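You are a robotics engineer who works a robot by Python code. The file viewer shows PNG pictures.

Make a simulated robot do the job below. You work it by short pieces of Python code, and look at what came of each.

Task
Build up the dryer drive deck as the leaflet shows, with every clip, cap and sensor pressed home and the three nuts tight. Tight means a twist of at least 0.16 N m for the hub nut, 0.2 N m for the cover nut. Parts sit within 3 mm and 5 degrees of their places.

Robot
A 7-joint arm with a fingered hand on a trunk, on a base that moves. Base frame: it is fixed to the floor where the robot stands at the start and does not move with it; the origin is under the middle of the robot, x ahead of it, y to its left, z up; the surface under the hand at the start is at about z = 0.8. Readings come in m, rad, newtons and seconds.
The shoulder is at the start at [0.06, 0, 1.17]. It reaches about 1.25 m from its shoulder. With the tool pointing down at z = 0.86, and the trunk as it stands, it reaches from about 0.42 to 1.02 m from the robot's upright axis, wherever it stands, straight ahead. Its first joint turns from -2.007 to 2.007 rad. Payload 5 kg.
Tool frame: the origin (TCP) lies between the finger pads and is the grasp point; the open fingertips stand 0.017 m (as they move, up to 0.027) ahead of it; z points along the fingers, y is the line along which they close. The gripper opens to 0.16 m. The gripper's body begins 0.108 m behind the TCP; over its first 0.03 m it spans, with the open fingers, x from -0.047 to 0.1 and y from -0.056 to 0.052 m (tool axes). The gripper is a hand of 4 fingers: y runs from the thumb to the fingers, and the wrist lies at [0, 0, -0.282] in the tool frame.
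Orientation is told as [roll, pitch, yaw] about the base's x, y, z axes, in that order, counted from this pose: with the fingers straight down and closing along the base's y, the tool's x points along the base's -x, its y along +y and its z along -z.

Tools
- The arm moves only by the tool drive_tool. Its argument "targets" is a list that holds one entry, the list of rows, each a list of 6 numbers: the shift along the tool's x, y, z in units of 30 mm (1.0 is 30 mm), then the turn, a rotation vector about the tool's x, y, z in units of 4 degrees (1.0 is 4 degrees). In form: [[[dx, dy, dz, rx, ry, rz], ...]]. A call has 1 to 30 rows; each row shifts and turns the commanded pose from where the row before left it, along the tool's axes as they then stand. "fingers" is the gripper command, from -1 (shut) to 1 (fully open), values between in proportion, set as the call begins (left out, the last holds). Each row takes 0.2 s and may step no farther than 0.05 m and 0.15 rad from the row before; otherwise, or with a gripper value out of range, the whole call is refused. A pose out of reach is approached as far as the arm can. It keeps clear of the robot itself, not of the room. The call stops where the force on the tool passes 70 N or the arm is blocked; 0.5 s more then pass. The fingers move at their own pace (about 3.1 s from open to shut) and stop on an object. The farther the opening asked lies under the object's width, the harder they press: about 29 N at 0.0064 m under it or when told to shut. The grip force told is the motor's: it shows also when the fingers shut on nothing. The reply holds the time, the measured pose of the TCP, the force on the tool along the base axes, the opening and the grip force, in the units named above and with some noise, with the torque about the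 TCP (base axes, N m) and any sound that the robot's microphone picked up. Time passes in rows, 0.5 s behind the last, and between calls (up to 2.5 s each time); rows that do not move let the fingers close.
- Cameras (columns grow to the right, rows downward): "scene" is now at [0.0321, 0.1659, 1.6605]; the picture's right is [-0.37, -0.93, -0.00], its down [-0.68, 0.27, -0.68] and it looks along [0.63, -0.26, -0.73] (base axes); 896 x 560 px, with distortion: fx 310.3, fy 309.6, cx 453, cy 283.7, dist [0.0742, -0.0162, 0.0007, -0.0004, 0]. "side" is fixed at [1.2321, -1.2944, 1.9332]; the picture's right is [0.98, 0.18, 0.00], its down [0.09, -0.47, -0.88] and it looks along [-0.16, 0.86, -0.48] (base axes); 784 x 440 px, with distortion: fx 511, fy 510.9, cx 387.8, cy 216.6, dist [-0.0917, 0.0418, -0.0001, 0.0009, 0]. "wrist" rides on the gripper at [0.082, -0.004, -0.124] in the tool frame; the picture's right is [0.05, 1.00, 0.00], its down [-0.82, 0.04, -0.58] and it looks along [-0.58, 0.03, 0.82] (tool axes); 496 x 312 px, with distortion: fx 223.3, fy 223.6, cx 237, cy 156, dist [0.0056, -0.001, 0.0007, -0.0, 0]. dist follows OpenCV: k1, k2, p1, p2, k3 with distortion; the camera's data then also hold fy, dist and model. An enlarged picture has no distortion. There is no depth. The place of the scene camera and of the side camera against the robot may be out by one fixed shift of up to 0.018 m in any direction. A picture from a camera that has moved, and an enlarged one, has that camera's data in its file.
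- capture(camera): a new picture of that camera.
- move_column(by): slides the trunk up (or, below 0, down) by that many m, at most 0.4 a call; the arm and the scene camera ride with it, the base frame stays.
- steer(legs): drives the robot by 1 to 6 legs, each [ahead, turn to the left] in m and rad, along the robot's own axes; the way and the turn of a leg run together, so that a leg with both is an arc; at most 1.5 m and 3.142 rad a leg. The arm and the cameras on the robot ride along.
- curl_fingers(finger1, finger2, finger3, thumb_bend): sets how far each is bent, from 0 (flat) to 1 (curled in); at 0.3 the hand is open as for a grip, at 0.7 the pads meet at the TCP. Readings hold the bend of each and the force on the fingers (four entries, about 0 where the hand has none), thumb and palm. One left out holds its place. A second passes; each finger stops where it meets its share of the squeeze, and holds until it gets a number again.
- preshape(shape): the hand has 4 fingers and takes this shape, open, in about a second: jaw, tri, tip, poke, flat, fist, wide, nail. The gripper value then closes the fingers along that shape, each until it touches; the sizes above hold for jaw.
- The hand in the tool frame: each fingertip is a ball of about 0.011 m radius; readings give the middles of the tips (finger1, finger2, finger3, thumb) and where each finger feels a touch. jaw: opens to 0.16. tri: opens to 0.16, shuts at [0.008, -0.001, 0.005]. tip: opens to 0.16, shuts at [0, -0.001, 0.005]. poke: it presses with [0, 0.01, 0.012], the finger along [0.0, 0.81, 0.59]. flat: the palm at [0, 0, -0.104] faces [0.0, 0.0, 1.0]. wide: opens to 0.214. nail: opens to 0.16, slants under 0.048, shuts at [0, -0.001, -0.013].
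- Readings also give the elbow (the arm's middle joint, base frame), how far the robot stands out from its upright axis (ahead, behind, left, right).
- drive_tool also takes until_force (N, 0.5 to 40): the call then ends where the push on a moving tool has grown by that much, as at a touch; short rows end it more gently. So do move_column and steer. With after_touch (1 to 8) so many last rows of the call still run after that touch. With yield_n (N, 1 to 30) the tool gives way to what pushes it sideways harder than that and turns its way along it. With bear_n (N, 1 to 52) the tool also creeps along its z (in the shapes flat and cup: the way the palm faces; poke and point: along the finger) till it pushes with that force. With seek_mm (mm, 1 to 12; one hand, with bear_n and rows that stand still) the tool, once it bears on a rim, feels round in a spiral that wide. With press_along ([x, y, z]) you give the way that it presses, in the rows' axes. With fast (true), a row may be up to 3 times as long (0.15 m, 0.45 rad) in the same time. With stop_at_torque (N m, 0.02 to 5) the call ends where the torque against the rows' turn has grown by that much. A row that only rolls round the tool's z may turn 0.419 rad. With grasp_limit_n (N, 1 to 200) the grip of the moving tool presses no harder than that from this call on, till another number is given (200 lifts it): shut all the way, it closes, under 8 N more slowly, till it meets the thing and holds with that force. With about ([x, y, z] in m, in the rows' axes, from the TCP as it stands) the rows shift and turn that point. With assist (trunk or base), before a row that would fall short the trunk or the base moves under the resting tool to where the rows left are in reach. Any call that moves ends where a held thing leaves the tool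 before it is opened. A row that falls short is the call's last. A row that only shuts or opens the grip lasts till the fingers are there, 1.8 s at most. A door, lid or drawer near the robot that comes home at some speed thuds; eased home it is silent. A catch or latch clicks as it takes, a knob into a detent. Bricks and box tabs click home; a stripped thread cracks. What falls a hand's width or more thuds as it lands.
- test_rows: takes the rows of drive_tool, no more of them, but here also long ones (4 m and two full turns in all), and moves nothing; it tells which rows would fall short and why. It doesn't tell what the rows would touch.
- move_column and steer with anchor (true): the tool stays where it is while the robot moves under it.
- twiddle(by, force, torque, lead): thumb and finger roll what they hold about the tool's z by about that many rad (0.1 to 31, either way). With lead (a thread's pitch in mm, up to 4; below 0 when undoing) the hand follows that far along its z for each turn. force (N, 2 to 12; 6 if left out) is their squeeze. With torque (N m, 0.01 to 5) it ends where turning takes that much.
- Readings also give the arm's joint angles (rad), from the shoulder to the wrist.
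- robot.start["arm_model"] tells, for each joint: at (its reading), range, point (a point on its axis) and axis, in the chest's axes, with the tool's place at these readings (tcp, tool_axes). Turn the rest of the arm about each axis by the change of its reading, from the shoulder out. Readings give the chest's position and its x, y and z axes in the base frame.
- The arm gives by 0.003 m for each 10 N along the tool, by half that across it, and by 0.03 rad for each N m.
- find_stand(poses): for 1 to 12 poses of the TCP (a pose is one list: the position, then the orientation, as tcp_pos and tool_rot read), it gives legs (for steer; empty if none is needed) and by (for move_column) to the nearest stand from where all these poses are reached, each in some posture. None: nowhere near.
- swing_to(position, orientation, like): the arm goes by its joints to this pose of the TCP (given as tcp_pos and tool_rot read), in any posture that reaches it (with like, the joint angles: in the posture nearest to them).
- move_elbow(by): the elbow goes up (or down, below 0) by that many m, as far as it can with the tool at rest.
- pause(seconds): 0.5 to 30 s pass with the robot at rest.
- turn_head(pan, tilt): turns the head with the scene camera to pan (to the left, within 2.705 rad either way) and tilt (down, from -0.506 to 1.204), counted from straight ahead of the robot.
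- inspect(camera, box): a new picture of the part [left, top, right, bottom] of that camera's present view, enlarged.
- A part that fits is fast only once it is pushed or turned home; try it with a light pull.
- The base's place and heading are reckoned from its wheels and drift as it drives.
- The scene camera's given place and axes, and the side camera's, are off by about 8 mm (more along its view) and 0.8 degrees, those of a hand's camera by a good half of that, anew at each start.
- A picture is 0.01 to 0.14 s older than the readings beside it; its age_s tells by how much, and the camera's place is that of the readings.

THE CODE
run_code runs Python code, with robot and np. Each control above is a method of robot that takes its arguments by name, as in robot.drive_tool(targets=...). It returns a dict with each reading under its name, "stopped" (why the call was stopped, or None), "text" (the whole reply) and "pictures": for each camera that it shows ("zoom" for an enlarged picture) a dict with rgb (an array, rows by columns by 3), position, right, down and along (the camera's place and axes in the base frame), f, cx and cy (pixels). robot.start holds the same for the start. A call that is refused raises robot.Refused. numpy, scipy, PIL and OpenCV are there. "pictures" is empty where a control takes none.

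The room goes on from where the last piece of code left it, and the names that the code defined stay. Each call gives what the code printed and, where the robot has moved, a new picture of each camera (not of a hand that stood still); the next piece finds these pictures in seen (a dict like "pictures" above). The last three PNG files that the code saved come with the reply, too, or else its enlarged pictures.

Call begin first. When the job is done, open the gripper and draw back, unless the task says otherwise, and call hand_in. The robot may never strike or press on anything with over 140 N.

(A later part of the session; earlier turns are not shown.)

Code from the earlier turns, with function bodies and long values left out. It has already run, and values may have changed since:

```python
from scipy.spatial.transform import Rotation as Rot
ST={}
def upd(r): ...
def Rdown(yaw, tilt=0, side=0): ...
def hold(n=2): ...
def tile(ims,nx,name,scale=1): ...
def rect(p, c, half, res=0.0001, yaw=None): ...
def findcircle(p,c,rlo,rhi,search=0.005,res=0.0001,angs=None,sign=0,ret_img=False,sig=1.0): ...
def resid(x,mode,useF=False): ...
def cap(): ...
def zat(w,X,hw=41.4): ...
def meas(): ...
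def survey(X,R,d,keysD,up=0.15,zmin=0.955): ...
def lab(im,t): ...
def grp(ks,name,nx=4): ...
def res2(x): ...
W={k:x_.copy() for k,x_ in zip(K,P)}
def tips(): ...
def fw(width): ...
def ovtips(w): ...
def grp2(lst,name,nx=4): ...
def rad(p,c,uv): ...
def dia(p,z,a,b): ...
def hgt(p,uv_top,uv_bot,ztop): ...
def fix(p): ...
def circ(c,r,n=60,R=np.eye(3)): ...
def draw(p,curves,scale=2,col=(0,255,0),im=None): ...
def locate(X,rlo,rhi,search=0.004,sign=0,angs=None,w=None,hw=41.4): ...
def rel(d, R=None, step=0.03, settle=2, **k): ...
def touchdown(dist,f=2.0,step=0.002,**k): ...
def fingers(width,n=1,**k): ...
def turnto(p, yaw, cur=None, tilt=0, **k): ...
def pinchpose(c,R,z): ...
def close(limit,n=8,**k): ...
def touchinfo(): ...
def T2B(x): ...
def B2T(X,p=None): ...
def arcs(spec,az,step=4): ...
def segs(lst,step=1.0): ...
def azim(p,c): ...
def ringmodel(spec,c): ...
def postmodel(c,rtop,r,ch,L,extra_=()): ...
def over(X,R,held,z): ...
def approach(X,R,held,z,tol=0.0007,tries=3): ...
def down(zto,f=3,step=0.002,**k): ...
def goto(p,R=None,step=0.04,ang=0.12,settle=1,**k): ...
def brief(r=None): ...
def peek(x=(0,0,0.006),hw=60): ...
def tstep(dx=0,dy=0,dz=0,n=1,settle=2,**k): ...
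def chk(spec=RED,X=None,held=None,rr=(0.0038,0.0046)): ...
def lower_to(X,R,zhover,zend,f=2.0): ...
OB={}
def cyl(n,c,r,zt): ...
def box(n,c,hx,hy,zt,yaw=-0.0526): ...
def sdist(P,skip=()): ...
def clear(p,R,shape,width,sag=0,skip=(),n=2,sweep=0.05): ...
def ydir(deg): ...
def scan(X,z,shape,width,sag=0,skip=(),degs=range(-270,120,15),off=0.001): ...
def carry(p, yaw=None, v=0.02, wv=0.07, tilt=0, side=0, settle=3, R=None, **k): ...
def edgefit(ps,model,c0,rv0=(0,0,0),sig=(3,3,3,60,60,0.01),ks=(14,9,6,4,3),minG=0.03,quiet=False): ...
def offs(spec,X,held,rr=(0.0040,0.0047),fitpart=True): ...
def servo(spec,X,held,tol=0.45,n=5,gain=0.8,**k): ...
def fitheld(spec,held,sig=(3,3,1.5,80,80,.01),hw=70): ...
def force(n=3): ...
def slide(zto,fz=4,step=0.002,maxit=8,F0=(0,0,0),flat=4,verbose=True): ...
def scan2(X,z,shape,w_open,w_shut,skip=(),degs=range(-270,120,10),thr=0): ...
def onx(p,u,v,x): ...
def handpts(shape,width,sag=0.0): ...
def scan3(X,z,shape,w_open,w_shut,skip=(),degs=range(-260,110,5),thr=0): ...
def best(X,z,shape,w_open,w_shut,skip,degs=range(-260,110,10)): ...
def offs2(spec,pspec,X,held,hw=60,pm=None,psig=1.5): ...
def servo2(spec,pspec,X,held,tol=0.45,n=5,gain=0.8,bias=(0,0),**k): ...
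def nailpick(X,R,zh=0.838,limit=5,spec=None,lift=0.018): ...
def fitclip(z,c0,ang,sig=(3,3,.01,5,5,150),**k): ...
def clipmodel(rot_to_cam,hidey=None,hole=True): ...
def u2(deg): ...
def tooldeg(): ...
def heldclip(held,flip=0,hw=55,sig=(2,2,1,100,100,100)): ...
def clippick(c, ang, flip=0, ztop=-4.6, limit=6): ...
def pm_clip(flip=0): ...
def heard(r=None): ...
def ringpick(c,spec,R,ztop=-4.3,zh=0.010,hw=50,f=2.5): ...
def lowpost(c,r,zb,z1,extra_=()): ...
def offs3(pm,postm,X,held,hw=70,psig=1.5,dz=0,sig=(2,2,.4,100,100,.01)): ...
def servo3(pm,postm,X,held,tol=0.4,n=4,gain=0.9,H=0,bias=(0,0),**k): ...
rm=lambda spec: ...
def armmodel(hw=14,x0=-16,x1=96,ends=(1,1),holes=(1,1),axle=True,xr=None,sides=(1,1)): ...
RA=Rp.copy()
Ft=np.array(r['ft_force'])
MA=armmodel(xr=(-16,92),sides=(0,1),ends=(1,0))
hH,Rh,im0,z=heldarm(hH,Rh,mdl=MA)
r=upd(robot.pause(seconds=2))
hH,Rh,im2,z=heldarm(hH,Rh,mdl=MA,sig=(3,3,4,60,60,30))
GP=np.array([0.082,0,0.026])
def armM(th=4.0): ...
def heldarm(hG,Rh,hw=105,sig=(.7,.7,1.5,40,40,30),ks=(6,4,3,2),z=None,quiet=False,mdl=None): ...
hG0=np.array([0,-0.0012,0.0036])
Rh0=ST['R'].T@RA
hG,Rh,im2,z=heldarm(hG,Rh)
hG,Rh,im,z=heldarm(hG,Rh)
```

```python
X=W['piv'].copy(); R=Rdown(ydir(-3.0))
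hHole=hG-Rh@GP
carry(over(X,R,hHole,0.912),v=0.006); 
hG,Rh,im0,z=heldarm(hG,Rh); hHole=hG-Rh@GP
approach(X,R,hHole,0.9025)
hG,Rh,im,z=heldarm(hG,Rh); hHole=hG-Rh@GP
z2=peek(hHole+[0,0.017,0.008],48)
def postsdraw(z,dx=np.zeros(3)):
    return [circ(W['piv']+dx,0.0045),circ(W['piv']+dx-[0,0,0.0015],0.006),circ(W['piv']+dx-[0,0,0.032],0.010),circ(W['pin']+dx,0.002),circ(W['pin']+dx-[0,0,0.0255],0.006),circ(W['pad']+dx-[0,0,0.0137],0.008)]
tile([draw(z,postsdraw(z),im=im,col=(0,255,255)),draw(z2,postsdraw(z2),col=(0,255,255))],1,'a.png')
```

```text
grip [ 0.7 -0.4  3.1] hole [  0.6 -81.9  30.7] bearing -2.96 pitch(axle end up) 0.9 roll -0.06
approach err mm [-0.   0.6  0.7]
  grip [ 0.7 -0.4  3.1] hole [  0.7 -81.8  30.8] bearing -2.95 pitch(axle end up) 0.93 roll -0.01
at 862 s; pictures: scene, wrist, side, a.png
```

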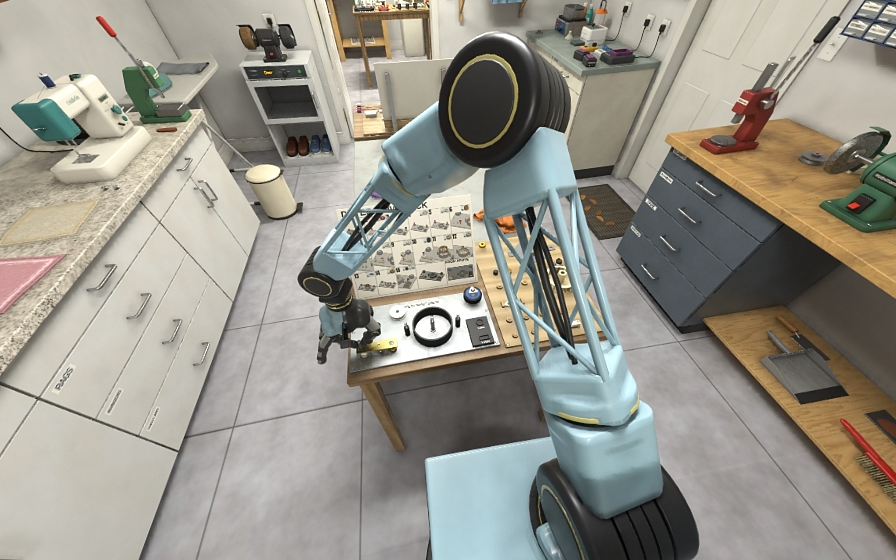

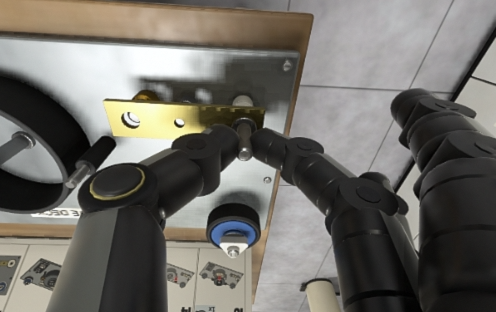

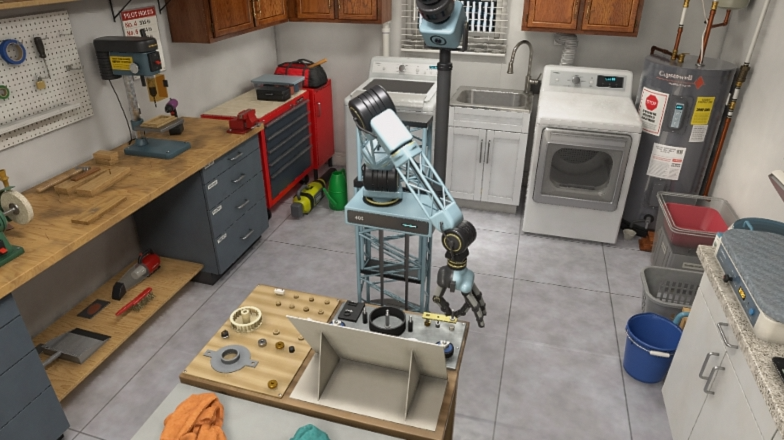

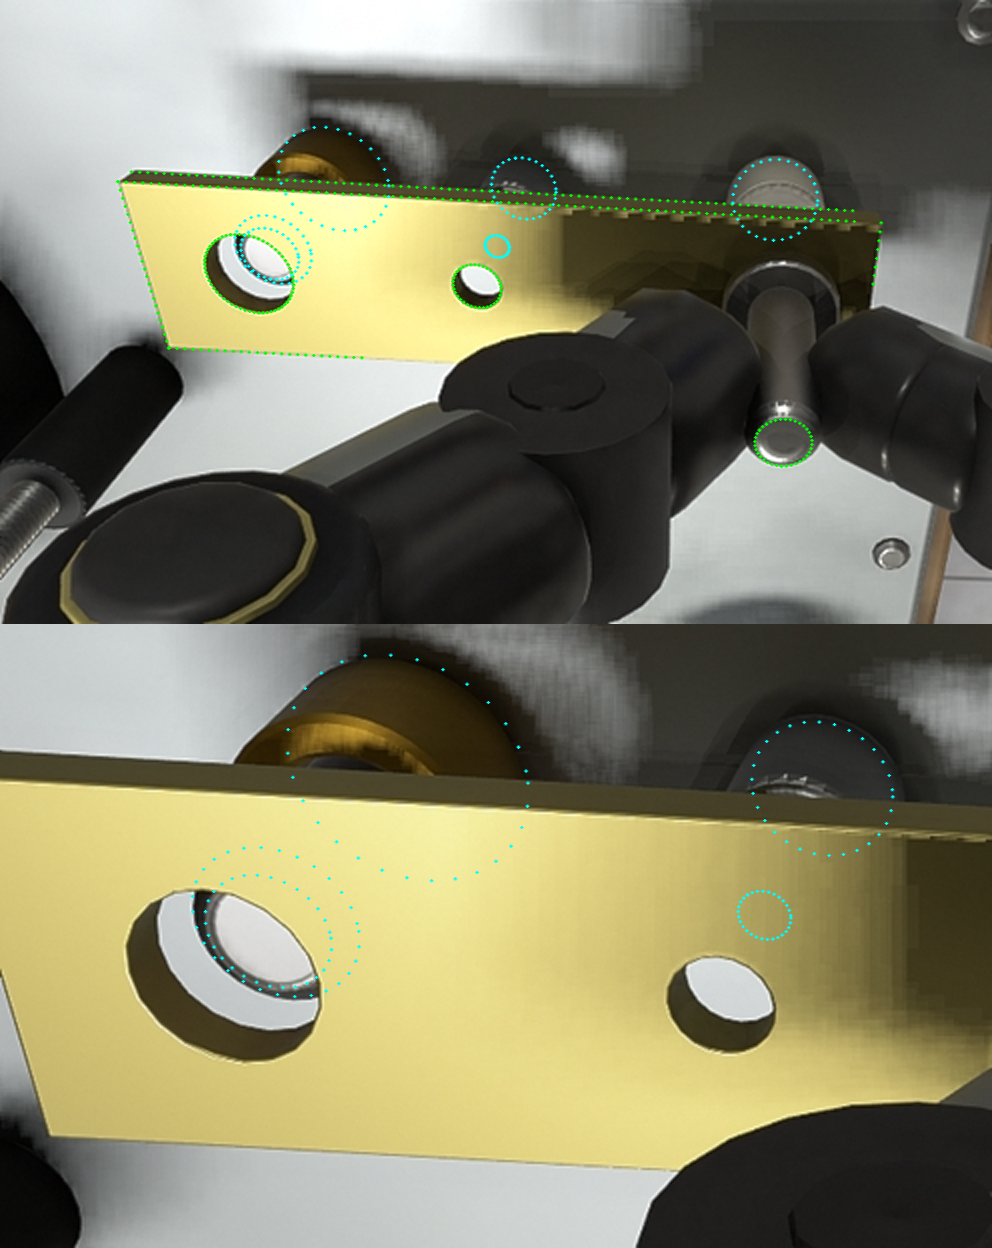

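```python
def armoff(spec=None):
    global hG,Rh
    hG,Rh,im,z=heldarm(hG,Rh); hHole=hG-Rh@GP; hS=hHole+Rh@np.array([0.035,0,0])
    z2=peek(hHole+[0,0.017,0.004],48)
    spec=spec or [(4.5,0,130,230),(6,-1.5,130,230),(10,-32,-20,80)]
    ca,_,ims=edgefit(z2,ringmodel(spec,W['piv']),W['piv'],sig=(1,1,.01,.01,.01,.01),ks=(8,6,4,3),quiet=True)
    d=(B2T(ca,z2)-hHole)*1e3; ds=(B2T(ca+W['pin']-W['piv'],z2)-hS)*1e3
    print('   post-hole',np.round(d,2),'pin-small',np.round(ds,2),'post d',np.round((ca-W['piv'])*1e3,1)[:2],'z',ST['p'][2]); return d,ds,im,ims[0]
for i in range(3):
    d,ds,im,im2=armoff()
    if np.hypot(d[0],d[1])<0.4: break
    tstep(d[0]*0.9,d[1]*0.9,0,settle=3)
tstep(0,0,3,n=3,settle=3); d,ds,im,im2=armoff()
tile([im,im2],1,'a.png')
```

```text
grip [ 0.7 -0.4  3.1] hole [  0.7 -81.8  30.7] bearing -2.95 pitch(axle end up) 0.93 roll -0.03
   post-hole [-0.75 -0.4   8.21] pin-small [-0.86 -0.41 15.8 ] post d [-0.5 -0.3] z 0.9032
  grip [ 0.7 -0.4  3. ] hole [  0.7 -81.8  30.7] bearing -2.95 pitch(axle end up) 0.93 roll -0.04
   post-hole [-0.66  0.53  8.12] pin-small [-0.78  0.52 15.71] post d [-0.8 -0.7] z 0.9028
  grip [ 0.7 -0.4  3. ] hole [  0.7 -81.8  30.7] bearing -2.94 pitch(axle end up) 0.93 roll -0.04
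   post-hole [ 0.47 -0.76  7.93] pin-small [ 0.36 -0.77 15.52] post d [-0.5 -0.5] z 0.9028
  grip [ 0.7 -0.4  3. ] hole [  0.7 -81.8  30.7] bearing -2.99 pitch(axle end up) 0.94 roll -0.07
   post-hole [-0.09  0.14  4.97] pin-small [-0.18  0.12 12.57] post d [ 0.2 -0.4] z 0.8995
at 866 s; pictures: scene, wrist, side, a.png
```

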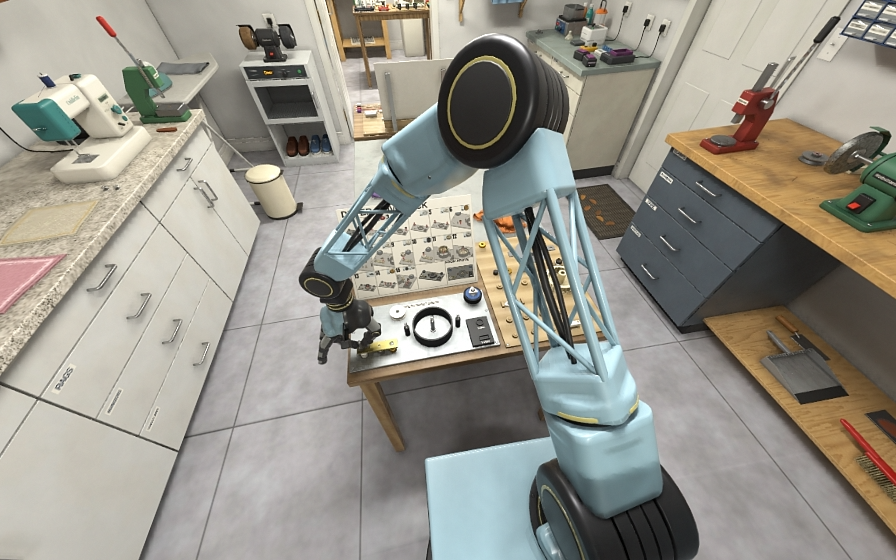

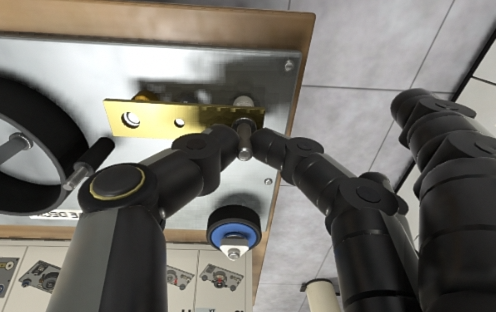

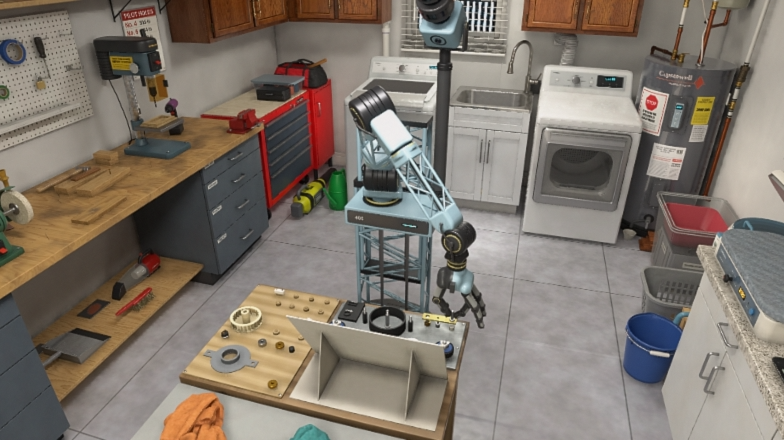

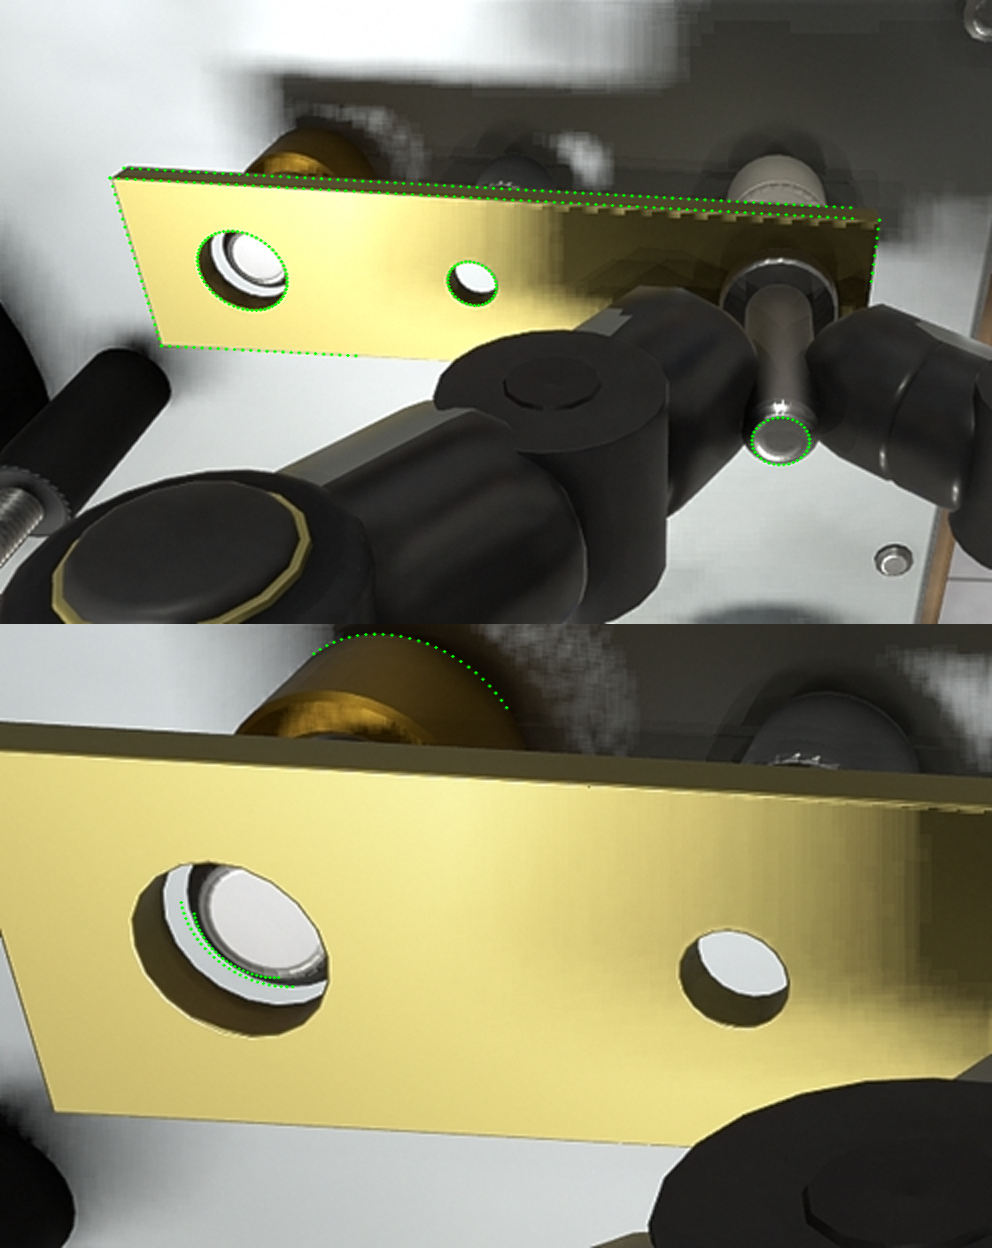

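```python
tstep(0.2,0.3,4,n=4,settle=3); brief(); d,ds,im,im2=armoff([(4.2,0,0,356),(6,-1.5,130,230)])
tile([im,im2],1,'a.png')
```

```text
t 867.6 p [1.2878 0.0472 0.8956] rot [-0.005  0.    -1.623] F [-0.6  0.4 -1.3] T [ 0.01 -0.04  0.01] w 0.0059 g 15.6 stop 
  grip [ 0.7 -0.4  3.1] hole [  0.7 -81.8  30.7] bearing -3.0 pitch(axle end up) 0.92 roll -0.07
   post-hole [-0.5   0.17  1.03] pin-small [-0.58  0.15  8.61] post d [0.5 0. ] z 0.8956
at 868 s; pictures: scene, wrist, side, a.png
```

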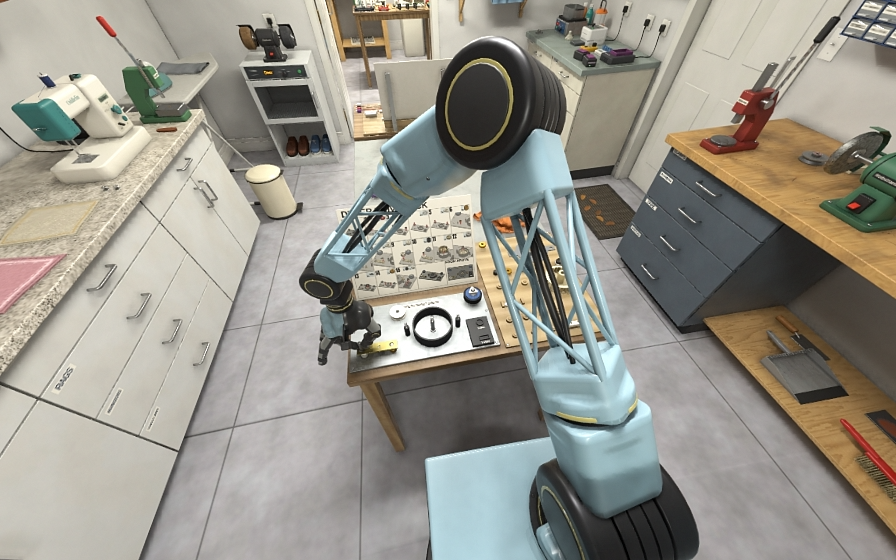

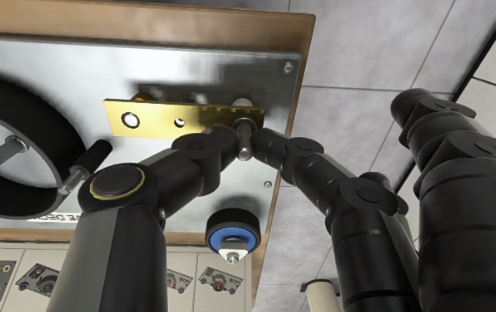

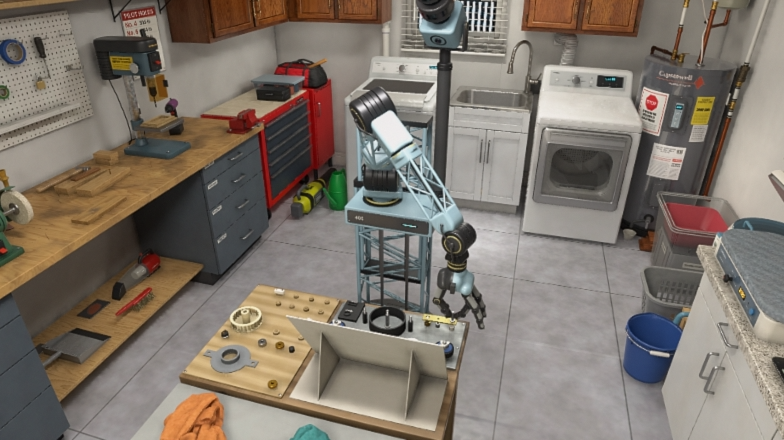

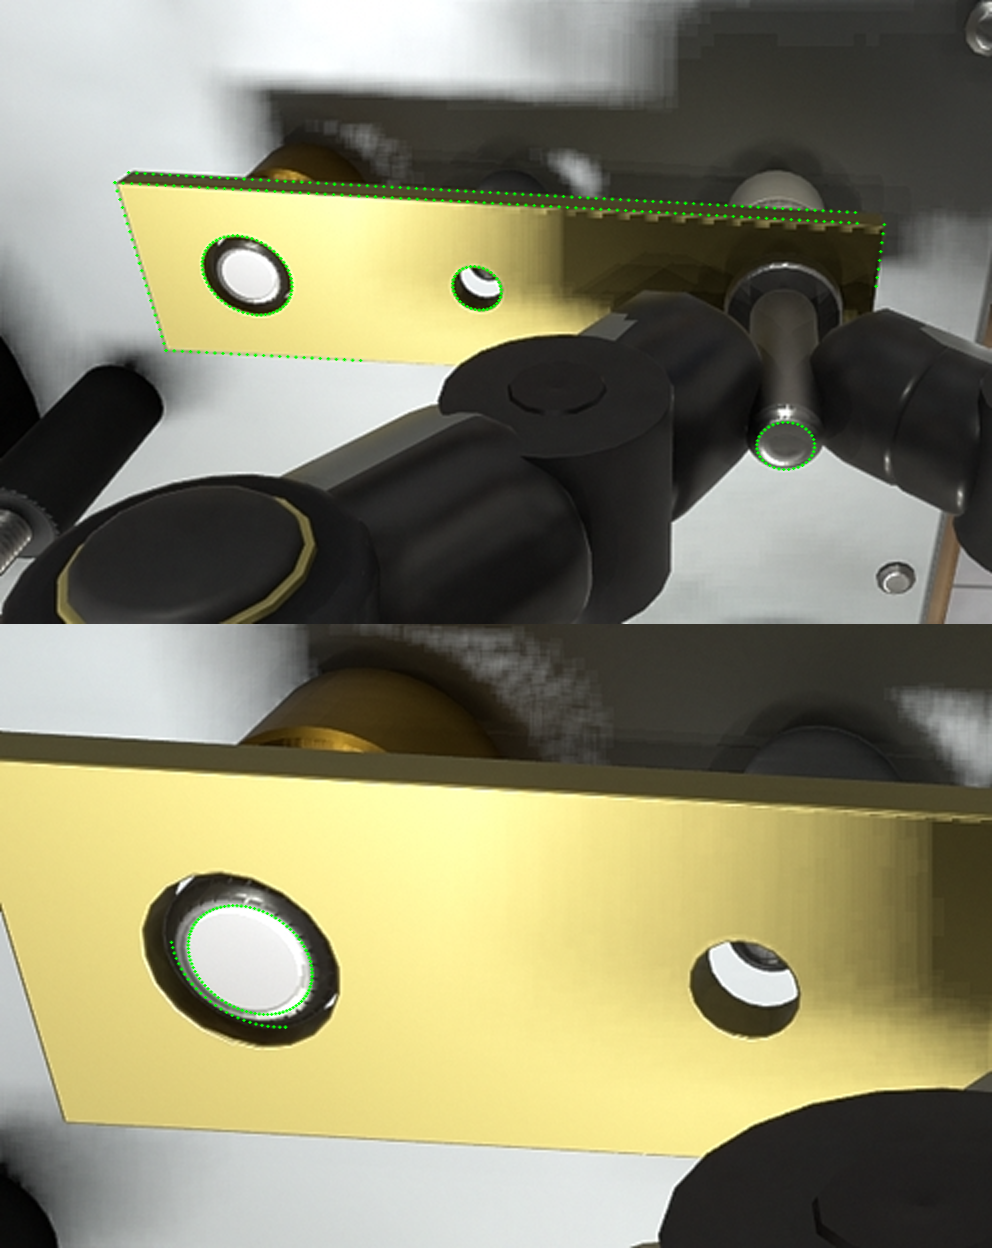

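```python
r=down(0.887,2.5,step=0.001); hold(2)
hG,Rh,im0,z=heldarm(hG,Rh)
pitch=np.degrees((ST['R']@Rh)[2,0])
if not r['stopped'] and abs(pitch-0.93)<0.8:
    r=down(0.876,3,step=0.001); print(force())
hG,Rh,im,z=heldarm(hG,Rh)
tile([im0,im],1,'a.png')
```

```text
t 869.8 p [1.2889 0.046  0.886 ] rot [-0.005  0.    -1.623] F [ 0.4  0.2 -1.7] T [ 0.01 -0.01 -0.03] w 0.0058 g 14.9 stop 
  grip [ 0.8 -0.4  3.1] hole [  0.4 -82.1  29.8] bearing -2.83 pitch(axle end up) 0.26 roll -0.22
t 873.0 p [1.288  0.047  0.8813] rot [-0.005  0.    -1.623] F [-0.4 -0.3 -1. ] T [-0.01 -0.02  0.02] w 0.0059 g 15.9 stop stopped in row 11: the force on the tool changed by as much as was asked; the commanded po
[-0.4 -0.5 -1.5]
  grip [ 0.8 -0.3  3. ] hole [  0.9 -82.3  29. ] bearing -3.07 pitch(axle end up) -0.23 roll -0.07
at 874 s; pictures: scene, wrist, side, a.png
```

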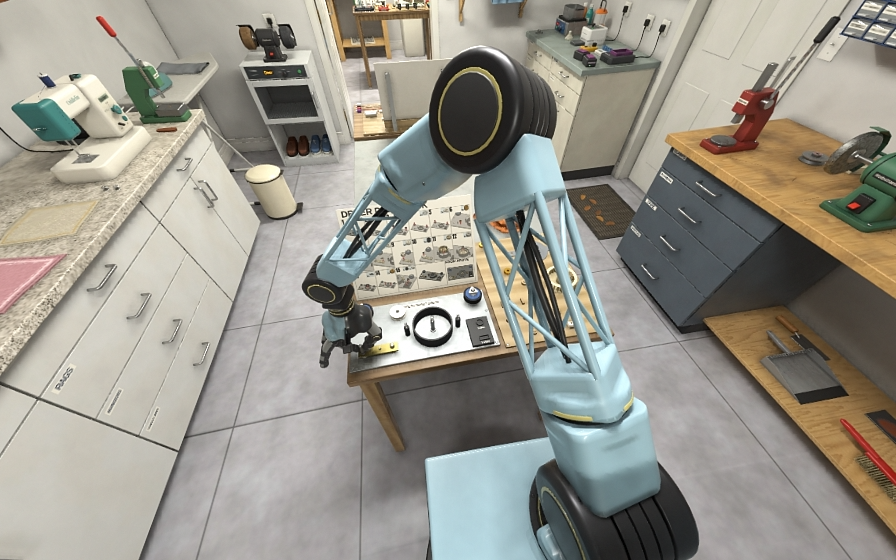

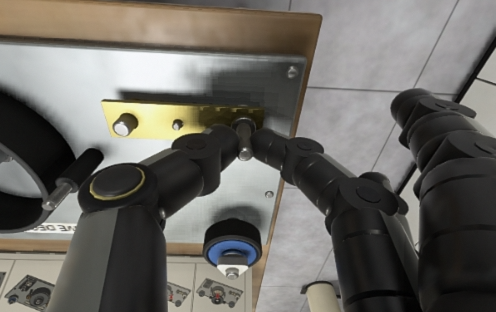

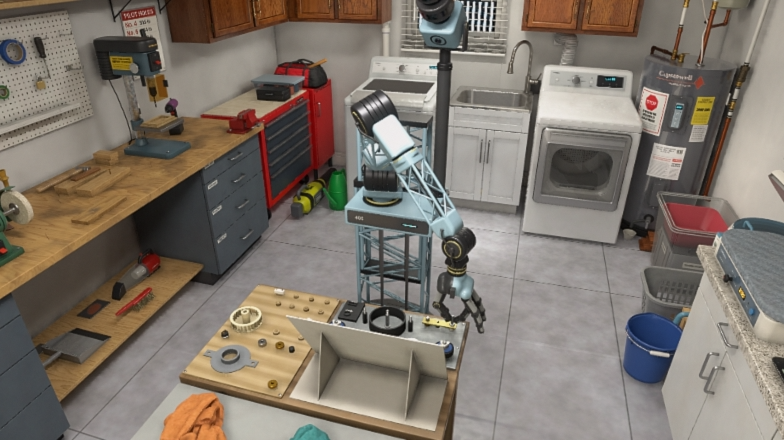

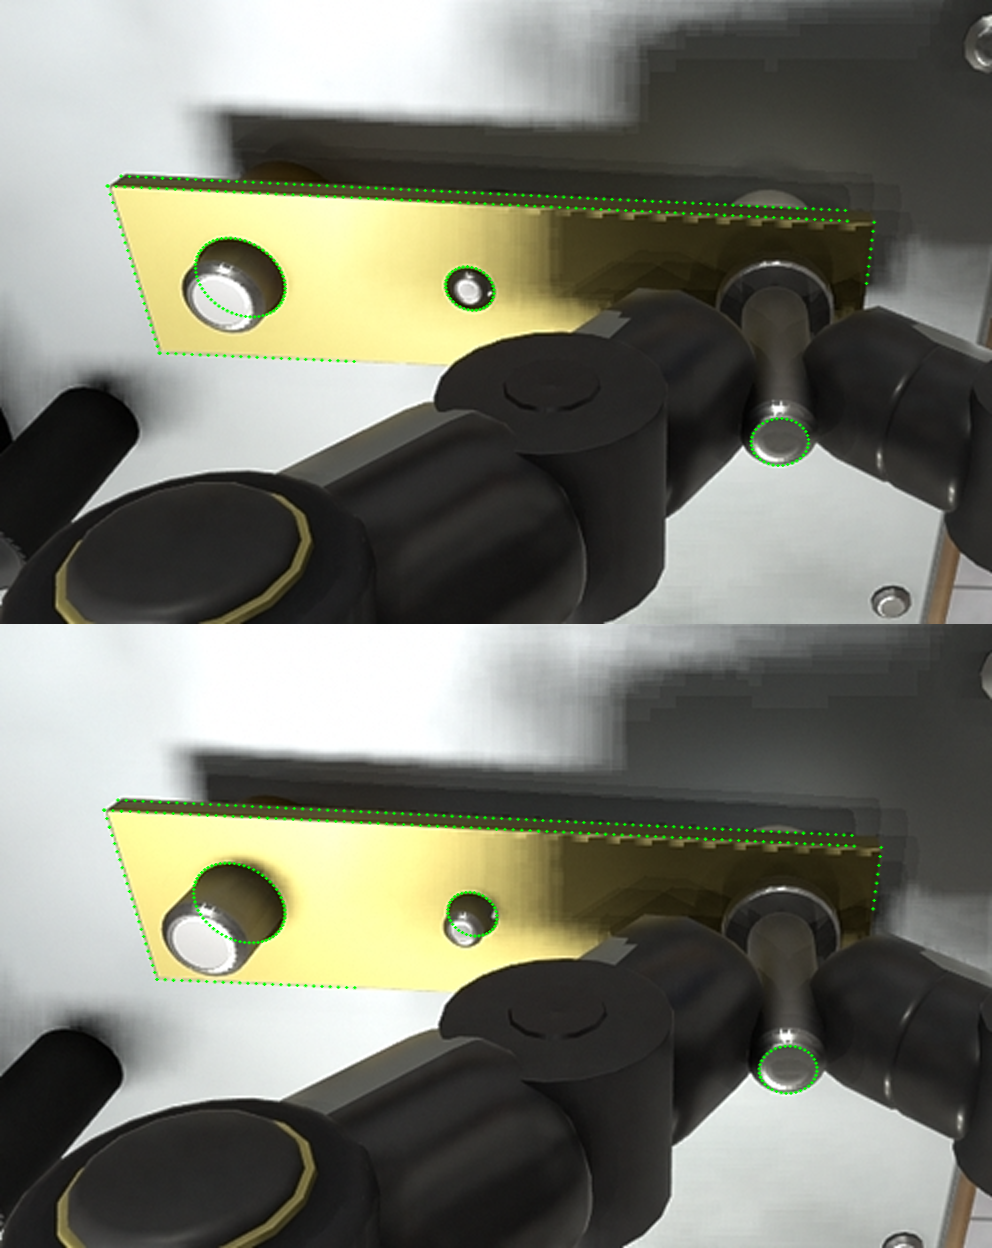

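```python
r=down(0.877,2.5,step=0.0007); 
fingers(0.024,5); rel([0,0,0.03],step=0.008,settle=3)
z=zat(cap(),np.array([1.245,0.049,0.85]),100)
c0=np.array([1.2059,0.0512,0.850])
c,Rp,ims=edgefit(z,armmodel(holes=(0,0)),c0,rv0=(0,0,-0.0526),sig=(1,1,1.5,20,20,20),ks=(5,4,3)); print(c+Rp@[0.082,0,0.038])
tile(ims,1,'a.png')
```

```text
t 874.8 p [1.2877 0.0469 0.8813] rot [-0.005  0.    -1.623] F [ 0.   0.6 -1.6] T [ 0.   -0.05 -0.05] w 0.0058 g 14.8 stop stopped in row 3: the force on the tool changed by as much as was asked; the commanded pos
fit c [1.2059 0.0508 0.8505] d [ 0.01 -0.44  0.48] rot deg [-0.05 -0.11 -3.  ] inl 0.91
[1.2877 0.0465 0.8886]
at 878 s; pictures: scene, wrist, side, a.png
```

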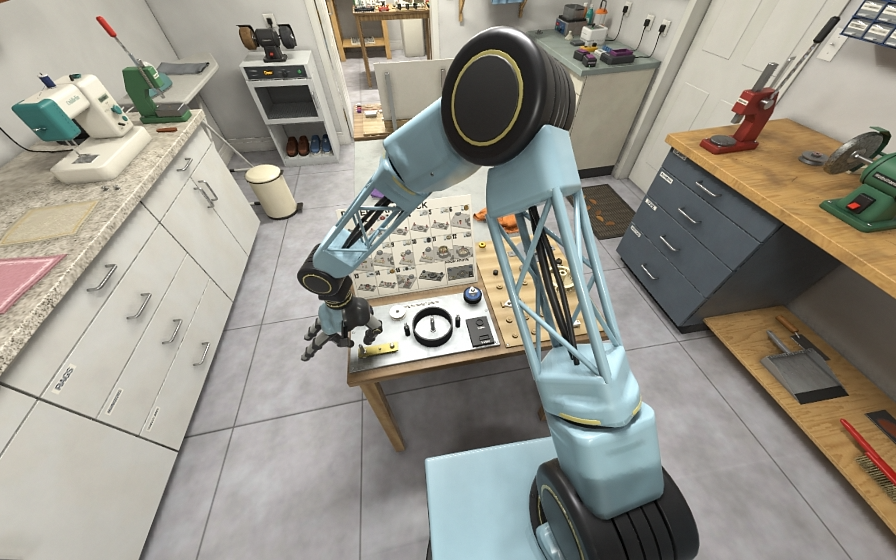

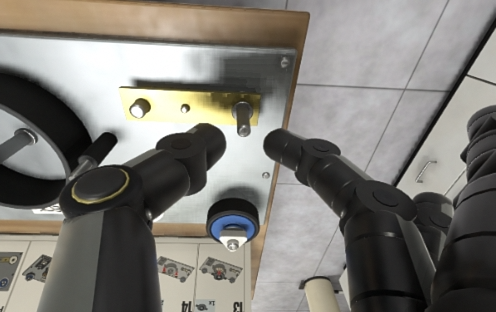

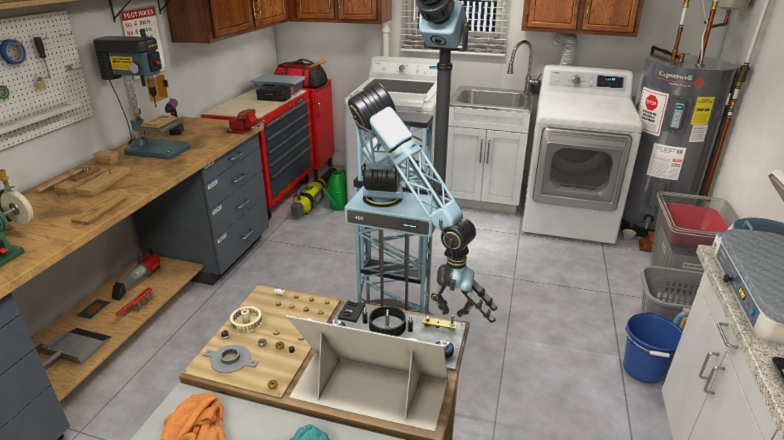

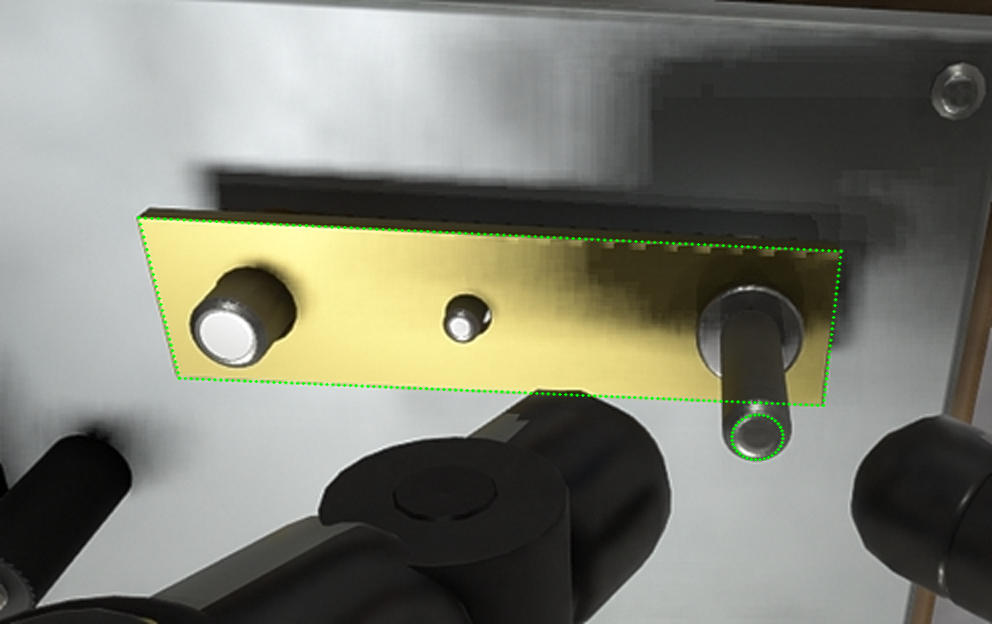

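```python
W['ax2']=np.array([1.2877,0.0467,0.8882])
cyl('ax2',W['ax2'],0.005,0.8882); box('armD',(1.246,0.049),0.056,0.014,0.850)
for d,fl in ((27,0),(-213,0),(-93,0),(87,180),(-33,180),(-153,180)):
    R_=Rdown(ydir(d)); hh=np.array([0,-0.0048 if fl==0 else 0.002,-0.0043]); p=over(W['piv'],R_,hh,0.8535)
    print('piv',d,fl,clear(p,R_,'nail',0.030,0,('piv','armD','bushD'),2),clear(p,R_,'nail',0.015,1.0,('piv','armD','bushD'),2))
cA=np.array([0.8175,-0.0238,0.8365])
for sh in ((0,0),(-0.012,0),(-0.014,0.0),(-0.012,0.01),(-0.012,-0.01)):
  print('shift',sh)
  for an,fl in ((-3,0),(117,0),(-123,0),(-3,180),(117,180),(-123,180)):
    for d in (an-fl-360,an-fl,an-fl+360):
        if -265<d<105:
            R_=Rdown(ydir(d)); p=pinchpose(cA+[sh[0],sh[1],0]+0.003*u2(an),R_,0.832)
            print('  ',an,fl,d,clear(p,R_,'nail',0.026,0,('clipA',),2),clear(p,R_,'nail',0.015,0.4,('clipA',),2,0))
print({k:v for k,v in OB.items() if k.startswith(('ped','blo'))})
```

```text
piv 27 0 [(-0.5, 'studL', 1), (2.1, 'studLb', 1)] [(-3.2, 'ax2', 2), (2.9, 'studL', 1)]
piv -213 0 [(5.4, 'pin', 1), (7.9, 'ring', 3)] [(-0.4, 'ring', 3), (7.0, 'pin', 1)]
piv -93 0 [(4.5, 'pul', 2), (10.2, 'rolL', 3)] [(-10.3, 'pul', 2), (19.8, 'studL', 2)]
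piv 87 180 [(25.6, 'studLb', 1), (28.5, 'pinb', 0)] [(25.2, 'pin', 0), (25.4, 'pinb', 0)]
piv -33 180 [(6.5, 'pin', 0), (7.3, 'rolL', 2)] [(-6.2, 'ax2', 3), (2.2, 'pad', 3)]
piv -153 180 [(-10.0, 'ring', 3), (-6.0, 'shaft', 2)] [(-10.2, 'ring', 2), (-0.8, 'studLb', 3)]
shift (0, 0)
   -3 0 -3 [(-29.8, 'rolR', 2), (-19.9, 'clR', 2)] [(-32.3, 'rolR', 2), (-19.3, 'clR', 2)]
   117 0 -243 [(-5.0, 'pedc1', 2), (-1.8, 'blkA', 1)] [(-8.6, 'pedc1', 2), (-0.8, 'blkA', 1)]
   -123 0 -123 [(-7.4, 'nut1', 3), (-2.7, 'pedR2', 2)] [(-13.6, 'pedR2', 2), (-0.2, 'nut1', 3)]
   -3 180 -183 [(-3.5, 'blkA', 1), (4.0, 'blkB', 0)] [(-4.2, 'blkA', 1), (6.0, 'blkB', 0)]
   117 180 -63 [(-1.1, 'blkA', 0), (4.3, 'ped3', 1)] [(0.3, 'blkA', 0), (6.9, 'pedR1', 2)]
   -123 180 57 [(-10.0, 'block', 2), (1.5, 'pedc2', 3)] [(-9.1, 'block', 2), (-5.2, 'pedc2', 3)]
shift (-0.012, 0)
   -3 0 -3 [(-32.8, 'rolR', 2), (-19.8, 'clR', 2)] [(-27.9, 'rolR', 2), (-14.9, 'clR', 2)]
   117 0 -243 [(-5.1, 'pedc1', 2), (-0.1, 'pedc0', 3)] [(-13.6, 'pedc1', 2), (-0.4, 'ped1', 3)]
   -123 0 -123 [(-6.7, 'nut1', 3), (2.6, 'pedR2', 2)] [(-9.9, 'pedR2', 2), (-1.7, 'nut1', 3)]
   -3 180 -183 [(-4.2, 'blkA', 1), (-0.6, 'blkB', 0)] [(-2.6, 'blkA', 1), (1.4, 'blkB', 0)]
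   117 180 -63 [(2.1, 'ped3', 1), (8.7, 'blkA', 0)] [(3.2, 'pedR1', 2), (5.1, 'ped3', 1)]
   -123 180 57 [(-6.0, 'pedc2', 3), (-2.8, 'block', 2)] [(-13.6, 'pedc2', 3), (2.9, 'block', 2)]
shift (-0.014, 0.0)
   -3 0 -3 [(-32.9, 'rolR', 2), (-19.9, 'clR', 2)] [(-26.2, 'rolR', 2), (-13.2, 'clR', 2)]
   117 0 -243 [(-4.4, 'pedc1', 2), (0.2, 'pedc0', 3)] [(-13.6, 'pedc1', 2), (-0.5, 'ped1', 3)]
   -123 0 -123 [(-5.9, 'nut1', 3), (3.8, 'pedR2', 2)] [(-8.1, 'pedR2', 2), (-1.3, 'nut1', 3)]
   -3 180 -183 [(-3.9, 'blkA', 1), (-1.3, 'blkB', 0)] [(-2.0, 'blkA', 1), (0.8, 'blkB', 0)]
   117 180 -63 [(2.2, 'ped3', 1), (8.1, 'cap', 2)] [(3.0, 'pedR1', 2), (5.0, 'ped3', 1)]
   -123 180 57 [(-6.0, 'pedc2', 3), (-0.8, 'block', 2)] [(-13.6, 'pedc2', 3), (4.9, 'block', 2)]
shift (-0.012, 0.01)
   -3 0 -3 [(-22.9, 'rolR', 2), (-10.0, 'block', 3)] [(-20.0, 'rolR', 2), (-11.5, 'block', 3)]
   117 0 -243 [(-6.0, 'pedc0', 3), (-0.2, 'ped3', 0)] [(-10.4, 'pedc1', 2), (-0.7, 'pedc0', 3)]
   -123 0 -123 [(-0.4, 'pedR2', 2), (0.8, 'nut1', 3)] [(-8.9, 'pedR2', 2), (3.6, 'ped0', 1)]
   -3 180 -183 [(-4.1, 'blkA', 1), (-0.6, 'blkB', 0)] [(-2.4, 'blkA', 1), (1.3, 'blkB', 0)]
   117 180 -63 [(-1.7, 'ped3', 1), (6.8, 'blkA', 0)] [(-3.4, 'pedR1', 2), (0.3, 'ped3', 1)]
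   -123 180 57 [(-2.3, 'block', 2), (-2.2, 'pedc2', 3)] [(-13.6, 'pedc2', 3), (3.4, 'block', 2)]
shift (-0.012, -0.01)
   -3 0 -3 [(-36.3, 'rolR', 2), (-24.2, 'clR', 2)] [(-30.3, 'rolR', 2), (-17.3, 'clR', 2)]
   117 0 -243 [(-6.0, 'pedc1', 2), (4.8, 'ped1', 3)] [(-10.4, 'pedc1', 2), (-7.5, 'ped1', 3)]
   -123 0 -123 [(-7.4, 'nut1', 3), (5.7, 'blkA', 1)] [(-11.5, 'nut1', 3), (-5.8, 'pedR2', 2)]
   -3 180 -183 [(-4.2, 'blkA', 1), (-0.4, 'blkB', 0)] [(-2.7, 'blkA', 1), (1.6, 'blkB', 0)]
   117 180 -63 [(3.8, 'cap', 2), (7.5, 'blkB', 1)] [(6.2, 'cap', 2), (8.5, 'blkB', 1)]
   -123 180 57 [(-5.8, 'pedc2', 3), (-3.4, 'block', 2)] [(-4.1, 'pedc2', 3), (2.4, 'block', 2)]
{'block': ('b', array([0.938, 0.057]), (0.033, 0.048, -0.0526), 0.845), 'ped0': ('c', array([0.8374, 0.0352]), 0.009, 0.841), 'ped1': ('c', array([0.7278, 0.041 ]), 0.009, 0.841), 'ped2': ('c', array([0.6759, 0.0436]), 0.009, 0.841), 'ped3': ('c', array([0.7827, 0.038 ]), 0.009, 0.841), 'pedc0': ('c', array([0.7224, 0.0953]), 0.009, 0.841), 'pedc1': ('c', array([0.78  , 0.0932]), 0.009, 0.841), 'pedc2': ('c', array([0.8385, 0.0909]), 0.009, 0.841), 'pedR1': ('c', array([ 0.8193, -0.1039]), 0.011, 0.841), 'pedR2': ('c', array([ 0.7301, -0.0989]), 0.011, 0.841)}
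at 878 s; pictures: none, as the robot has not moved
```

```python
goto([1.25,0.05,0.98],None); upd(robot.preshape(shape='nail')); fingers(0.026,9,grasp_limit_n=6); tips()
R=Rdown(ydir(-63)); 
turnto([0.80,0.0,0.98],ydir(-63)); p=pinchpose(cA+0.003*u2(117),R,0.875); print(clear(p,R,'nail',0.026,0,(),3,0.08))
goto(p,R,step=0.02,settle=3); brief()
w=cap(); z=zat(w,cA,55)
c,a,Rp,im=fitclip(z,cA,117); c,a,Rp,im=fitclip(z,c,a)
def boxpts(n):
    t,c_,g,zt=OB[n]; Rz=Rot.from_euler('z',g[2]).as_matrix(); q=[(-1,-1),(1,-1),(1,1),(-1,1),(-1,-1)]
    P=segs([((a_[0]*g[0]*1e3,a_[1]*g[1]*1e3,0),(b_[0]*g[0]*1e3,b_[1]*g[1]*1e3,0)) for a_,b_ in zip(q[:-1],q[1:])],0.5)[0]
    return P@Rz.T+[c_[0],c_[1],zt]
tile([draw(z,[boxpts('blkA')],im=im,col=(0,255,255))],1,'a.png')
```

```text
nail w 0.0255 bend [0.02, 0.69, 0.01, 0.54] tips [[0.0304, 0.1234, -0.0148], [-0.0001, 0.0232, -0.0125], [-0.0298, 0.125, -0.0153], [-0.0003, -0.0263, -0.0142]] ff [0.0, 0.0, 0.1, 0.0, 0.1, 0.0]
[(23.9, 'rolR', 3), (29.2, 'clR', 3), (33.6, 'leaf', 2)]
t 890.1 p [ 0.8191 -0.0222  0.8745] rot [-0.001 -0.004 -2.673] F [-0.7 -1.4 -0.2] T [0.01 0.03 0.  ] w 0.0256 g 0.1 stop 
clip [ 0.818  -0.0235  0.8365] d [ 0.5  0.3 -0. ] apex 120.8 tilt deg [0. 0.]
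clip [ 0.818  -0.0235  0.8365] d [ 0.  0. -0.] apex 120.8 tilt deg [0. 0.]
at 890 s; pictures: scene, wrist, side, a.png
```

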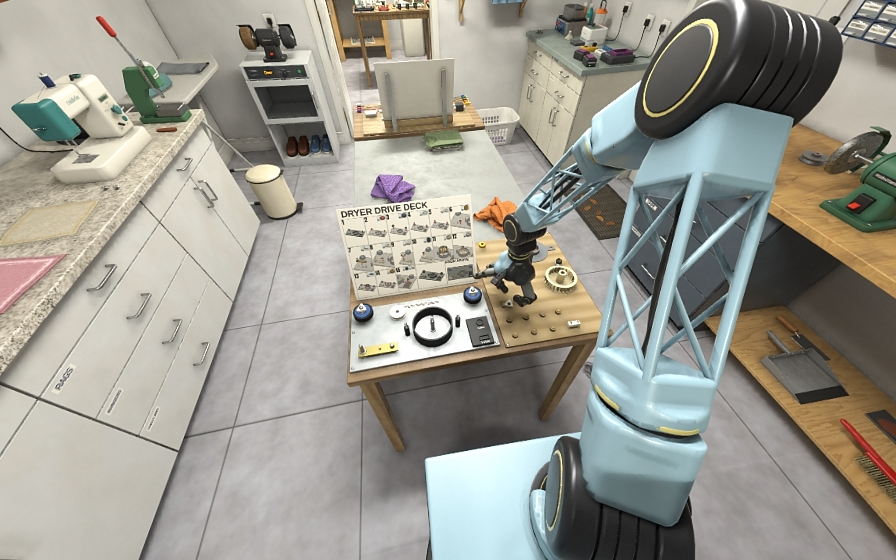

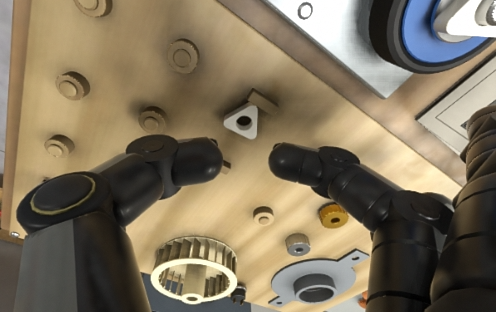

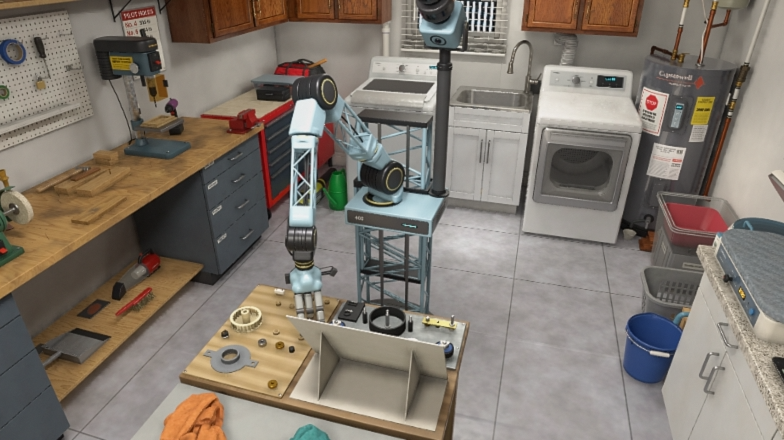

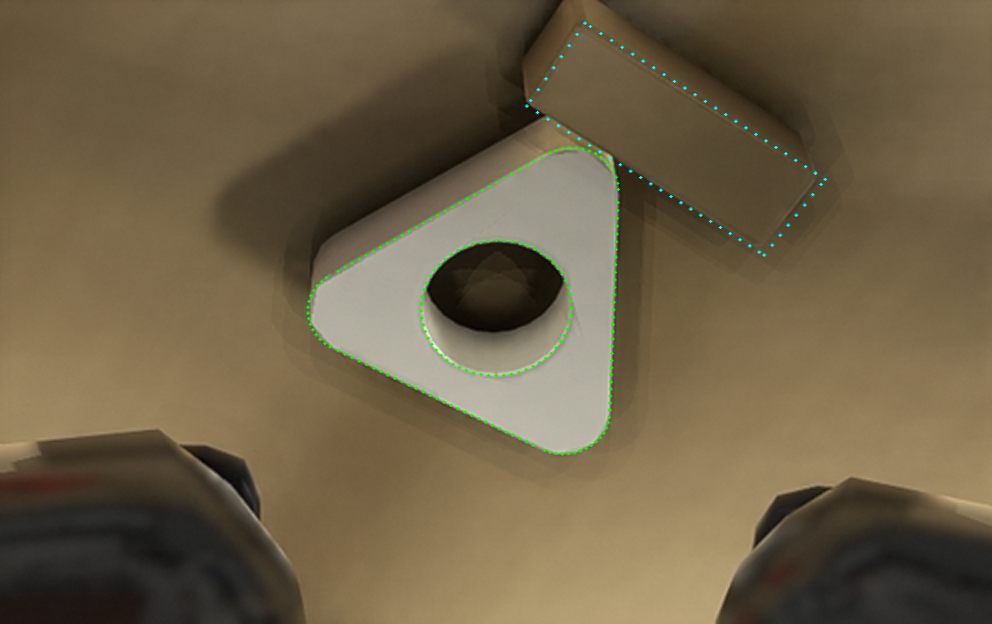

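```python
rel([0,0,0.03]); upd(robot.preshape(shape='poke')); hold(3); tips()
tp=np.array(ST['r']['fingertips']); print(tp)
tile([cap()],1,'a.png')
```

```text
poke w 0.0 bend [0.81, 0.81, 0.81, 0.35] tips [[0.0297, 0.0146, -0.0395], [0.0003, 0.014, -0.0401], [-0.0298, 0.0143, -0.0404], [-0.0001, 0.0003, 0.0046]] ff [0.0, 0.0, 0.0, 0.0, 0.0, 0.0]
[[ 0.0297  0.0146 -0.0395]
 [ 0.0003  0.014  -0.0401]
 [-0.0298  0.0143 -0.0404]
 [-0.0001  0.0003  0.0046]]
at 893 s; pictures: scene, wrist, side, a.png
```

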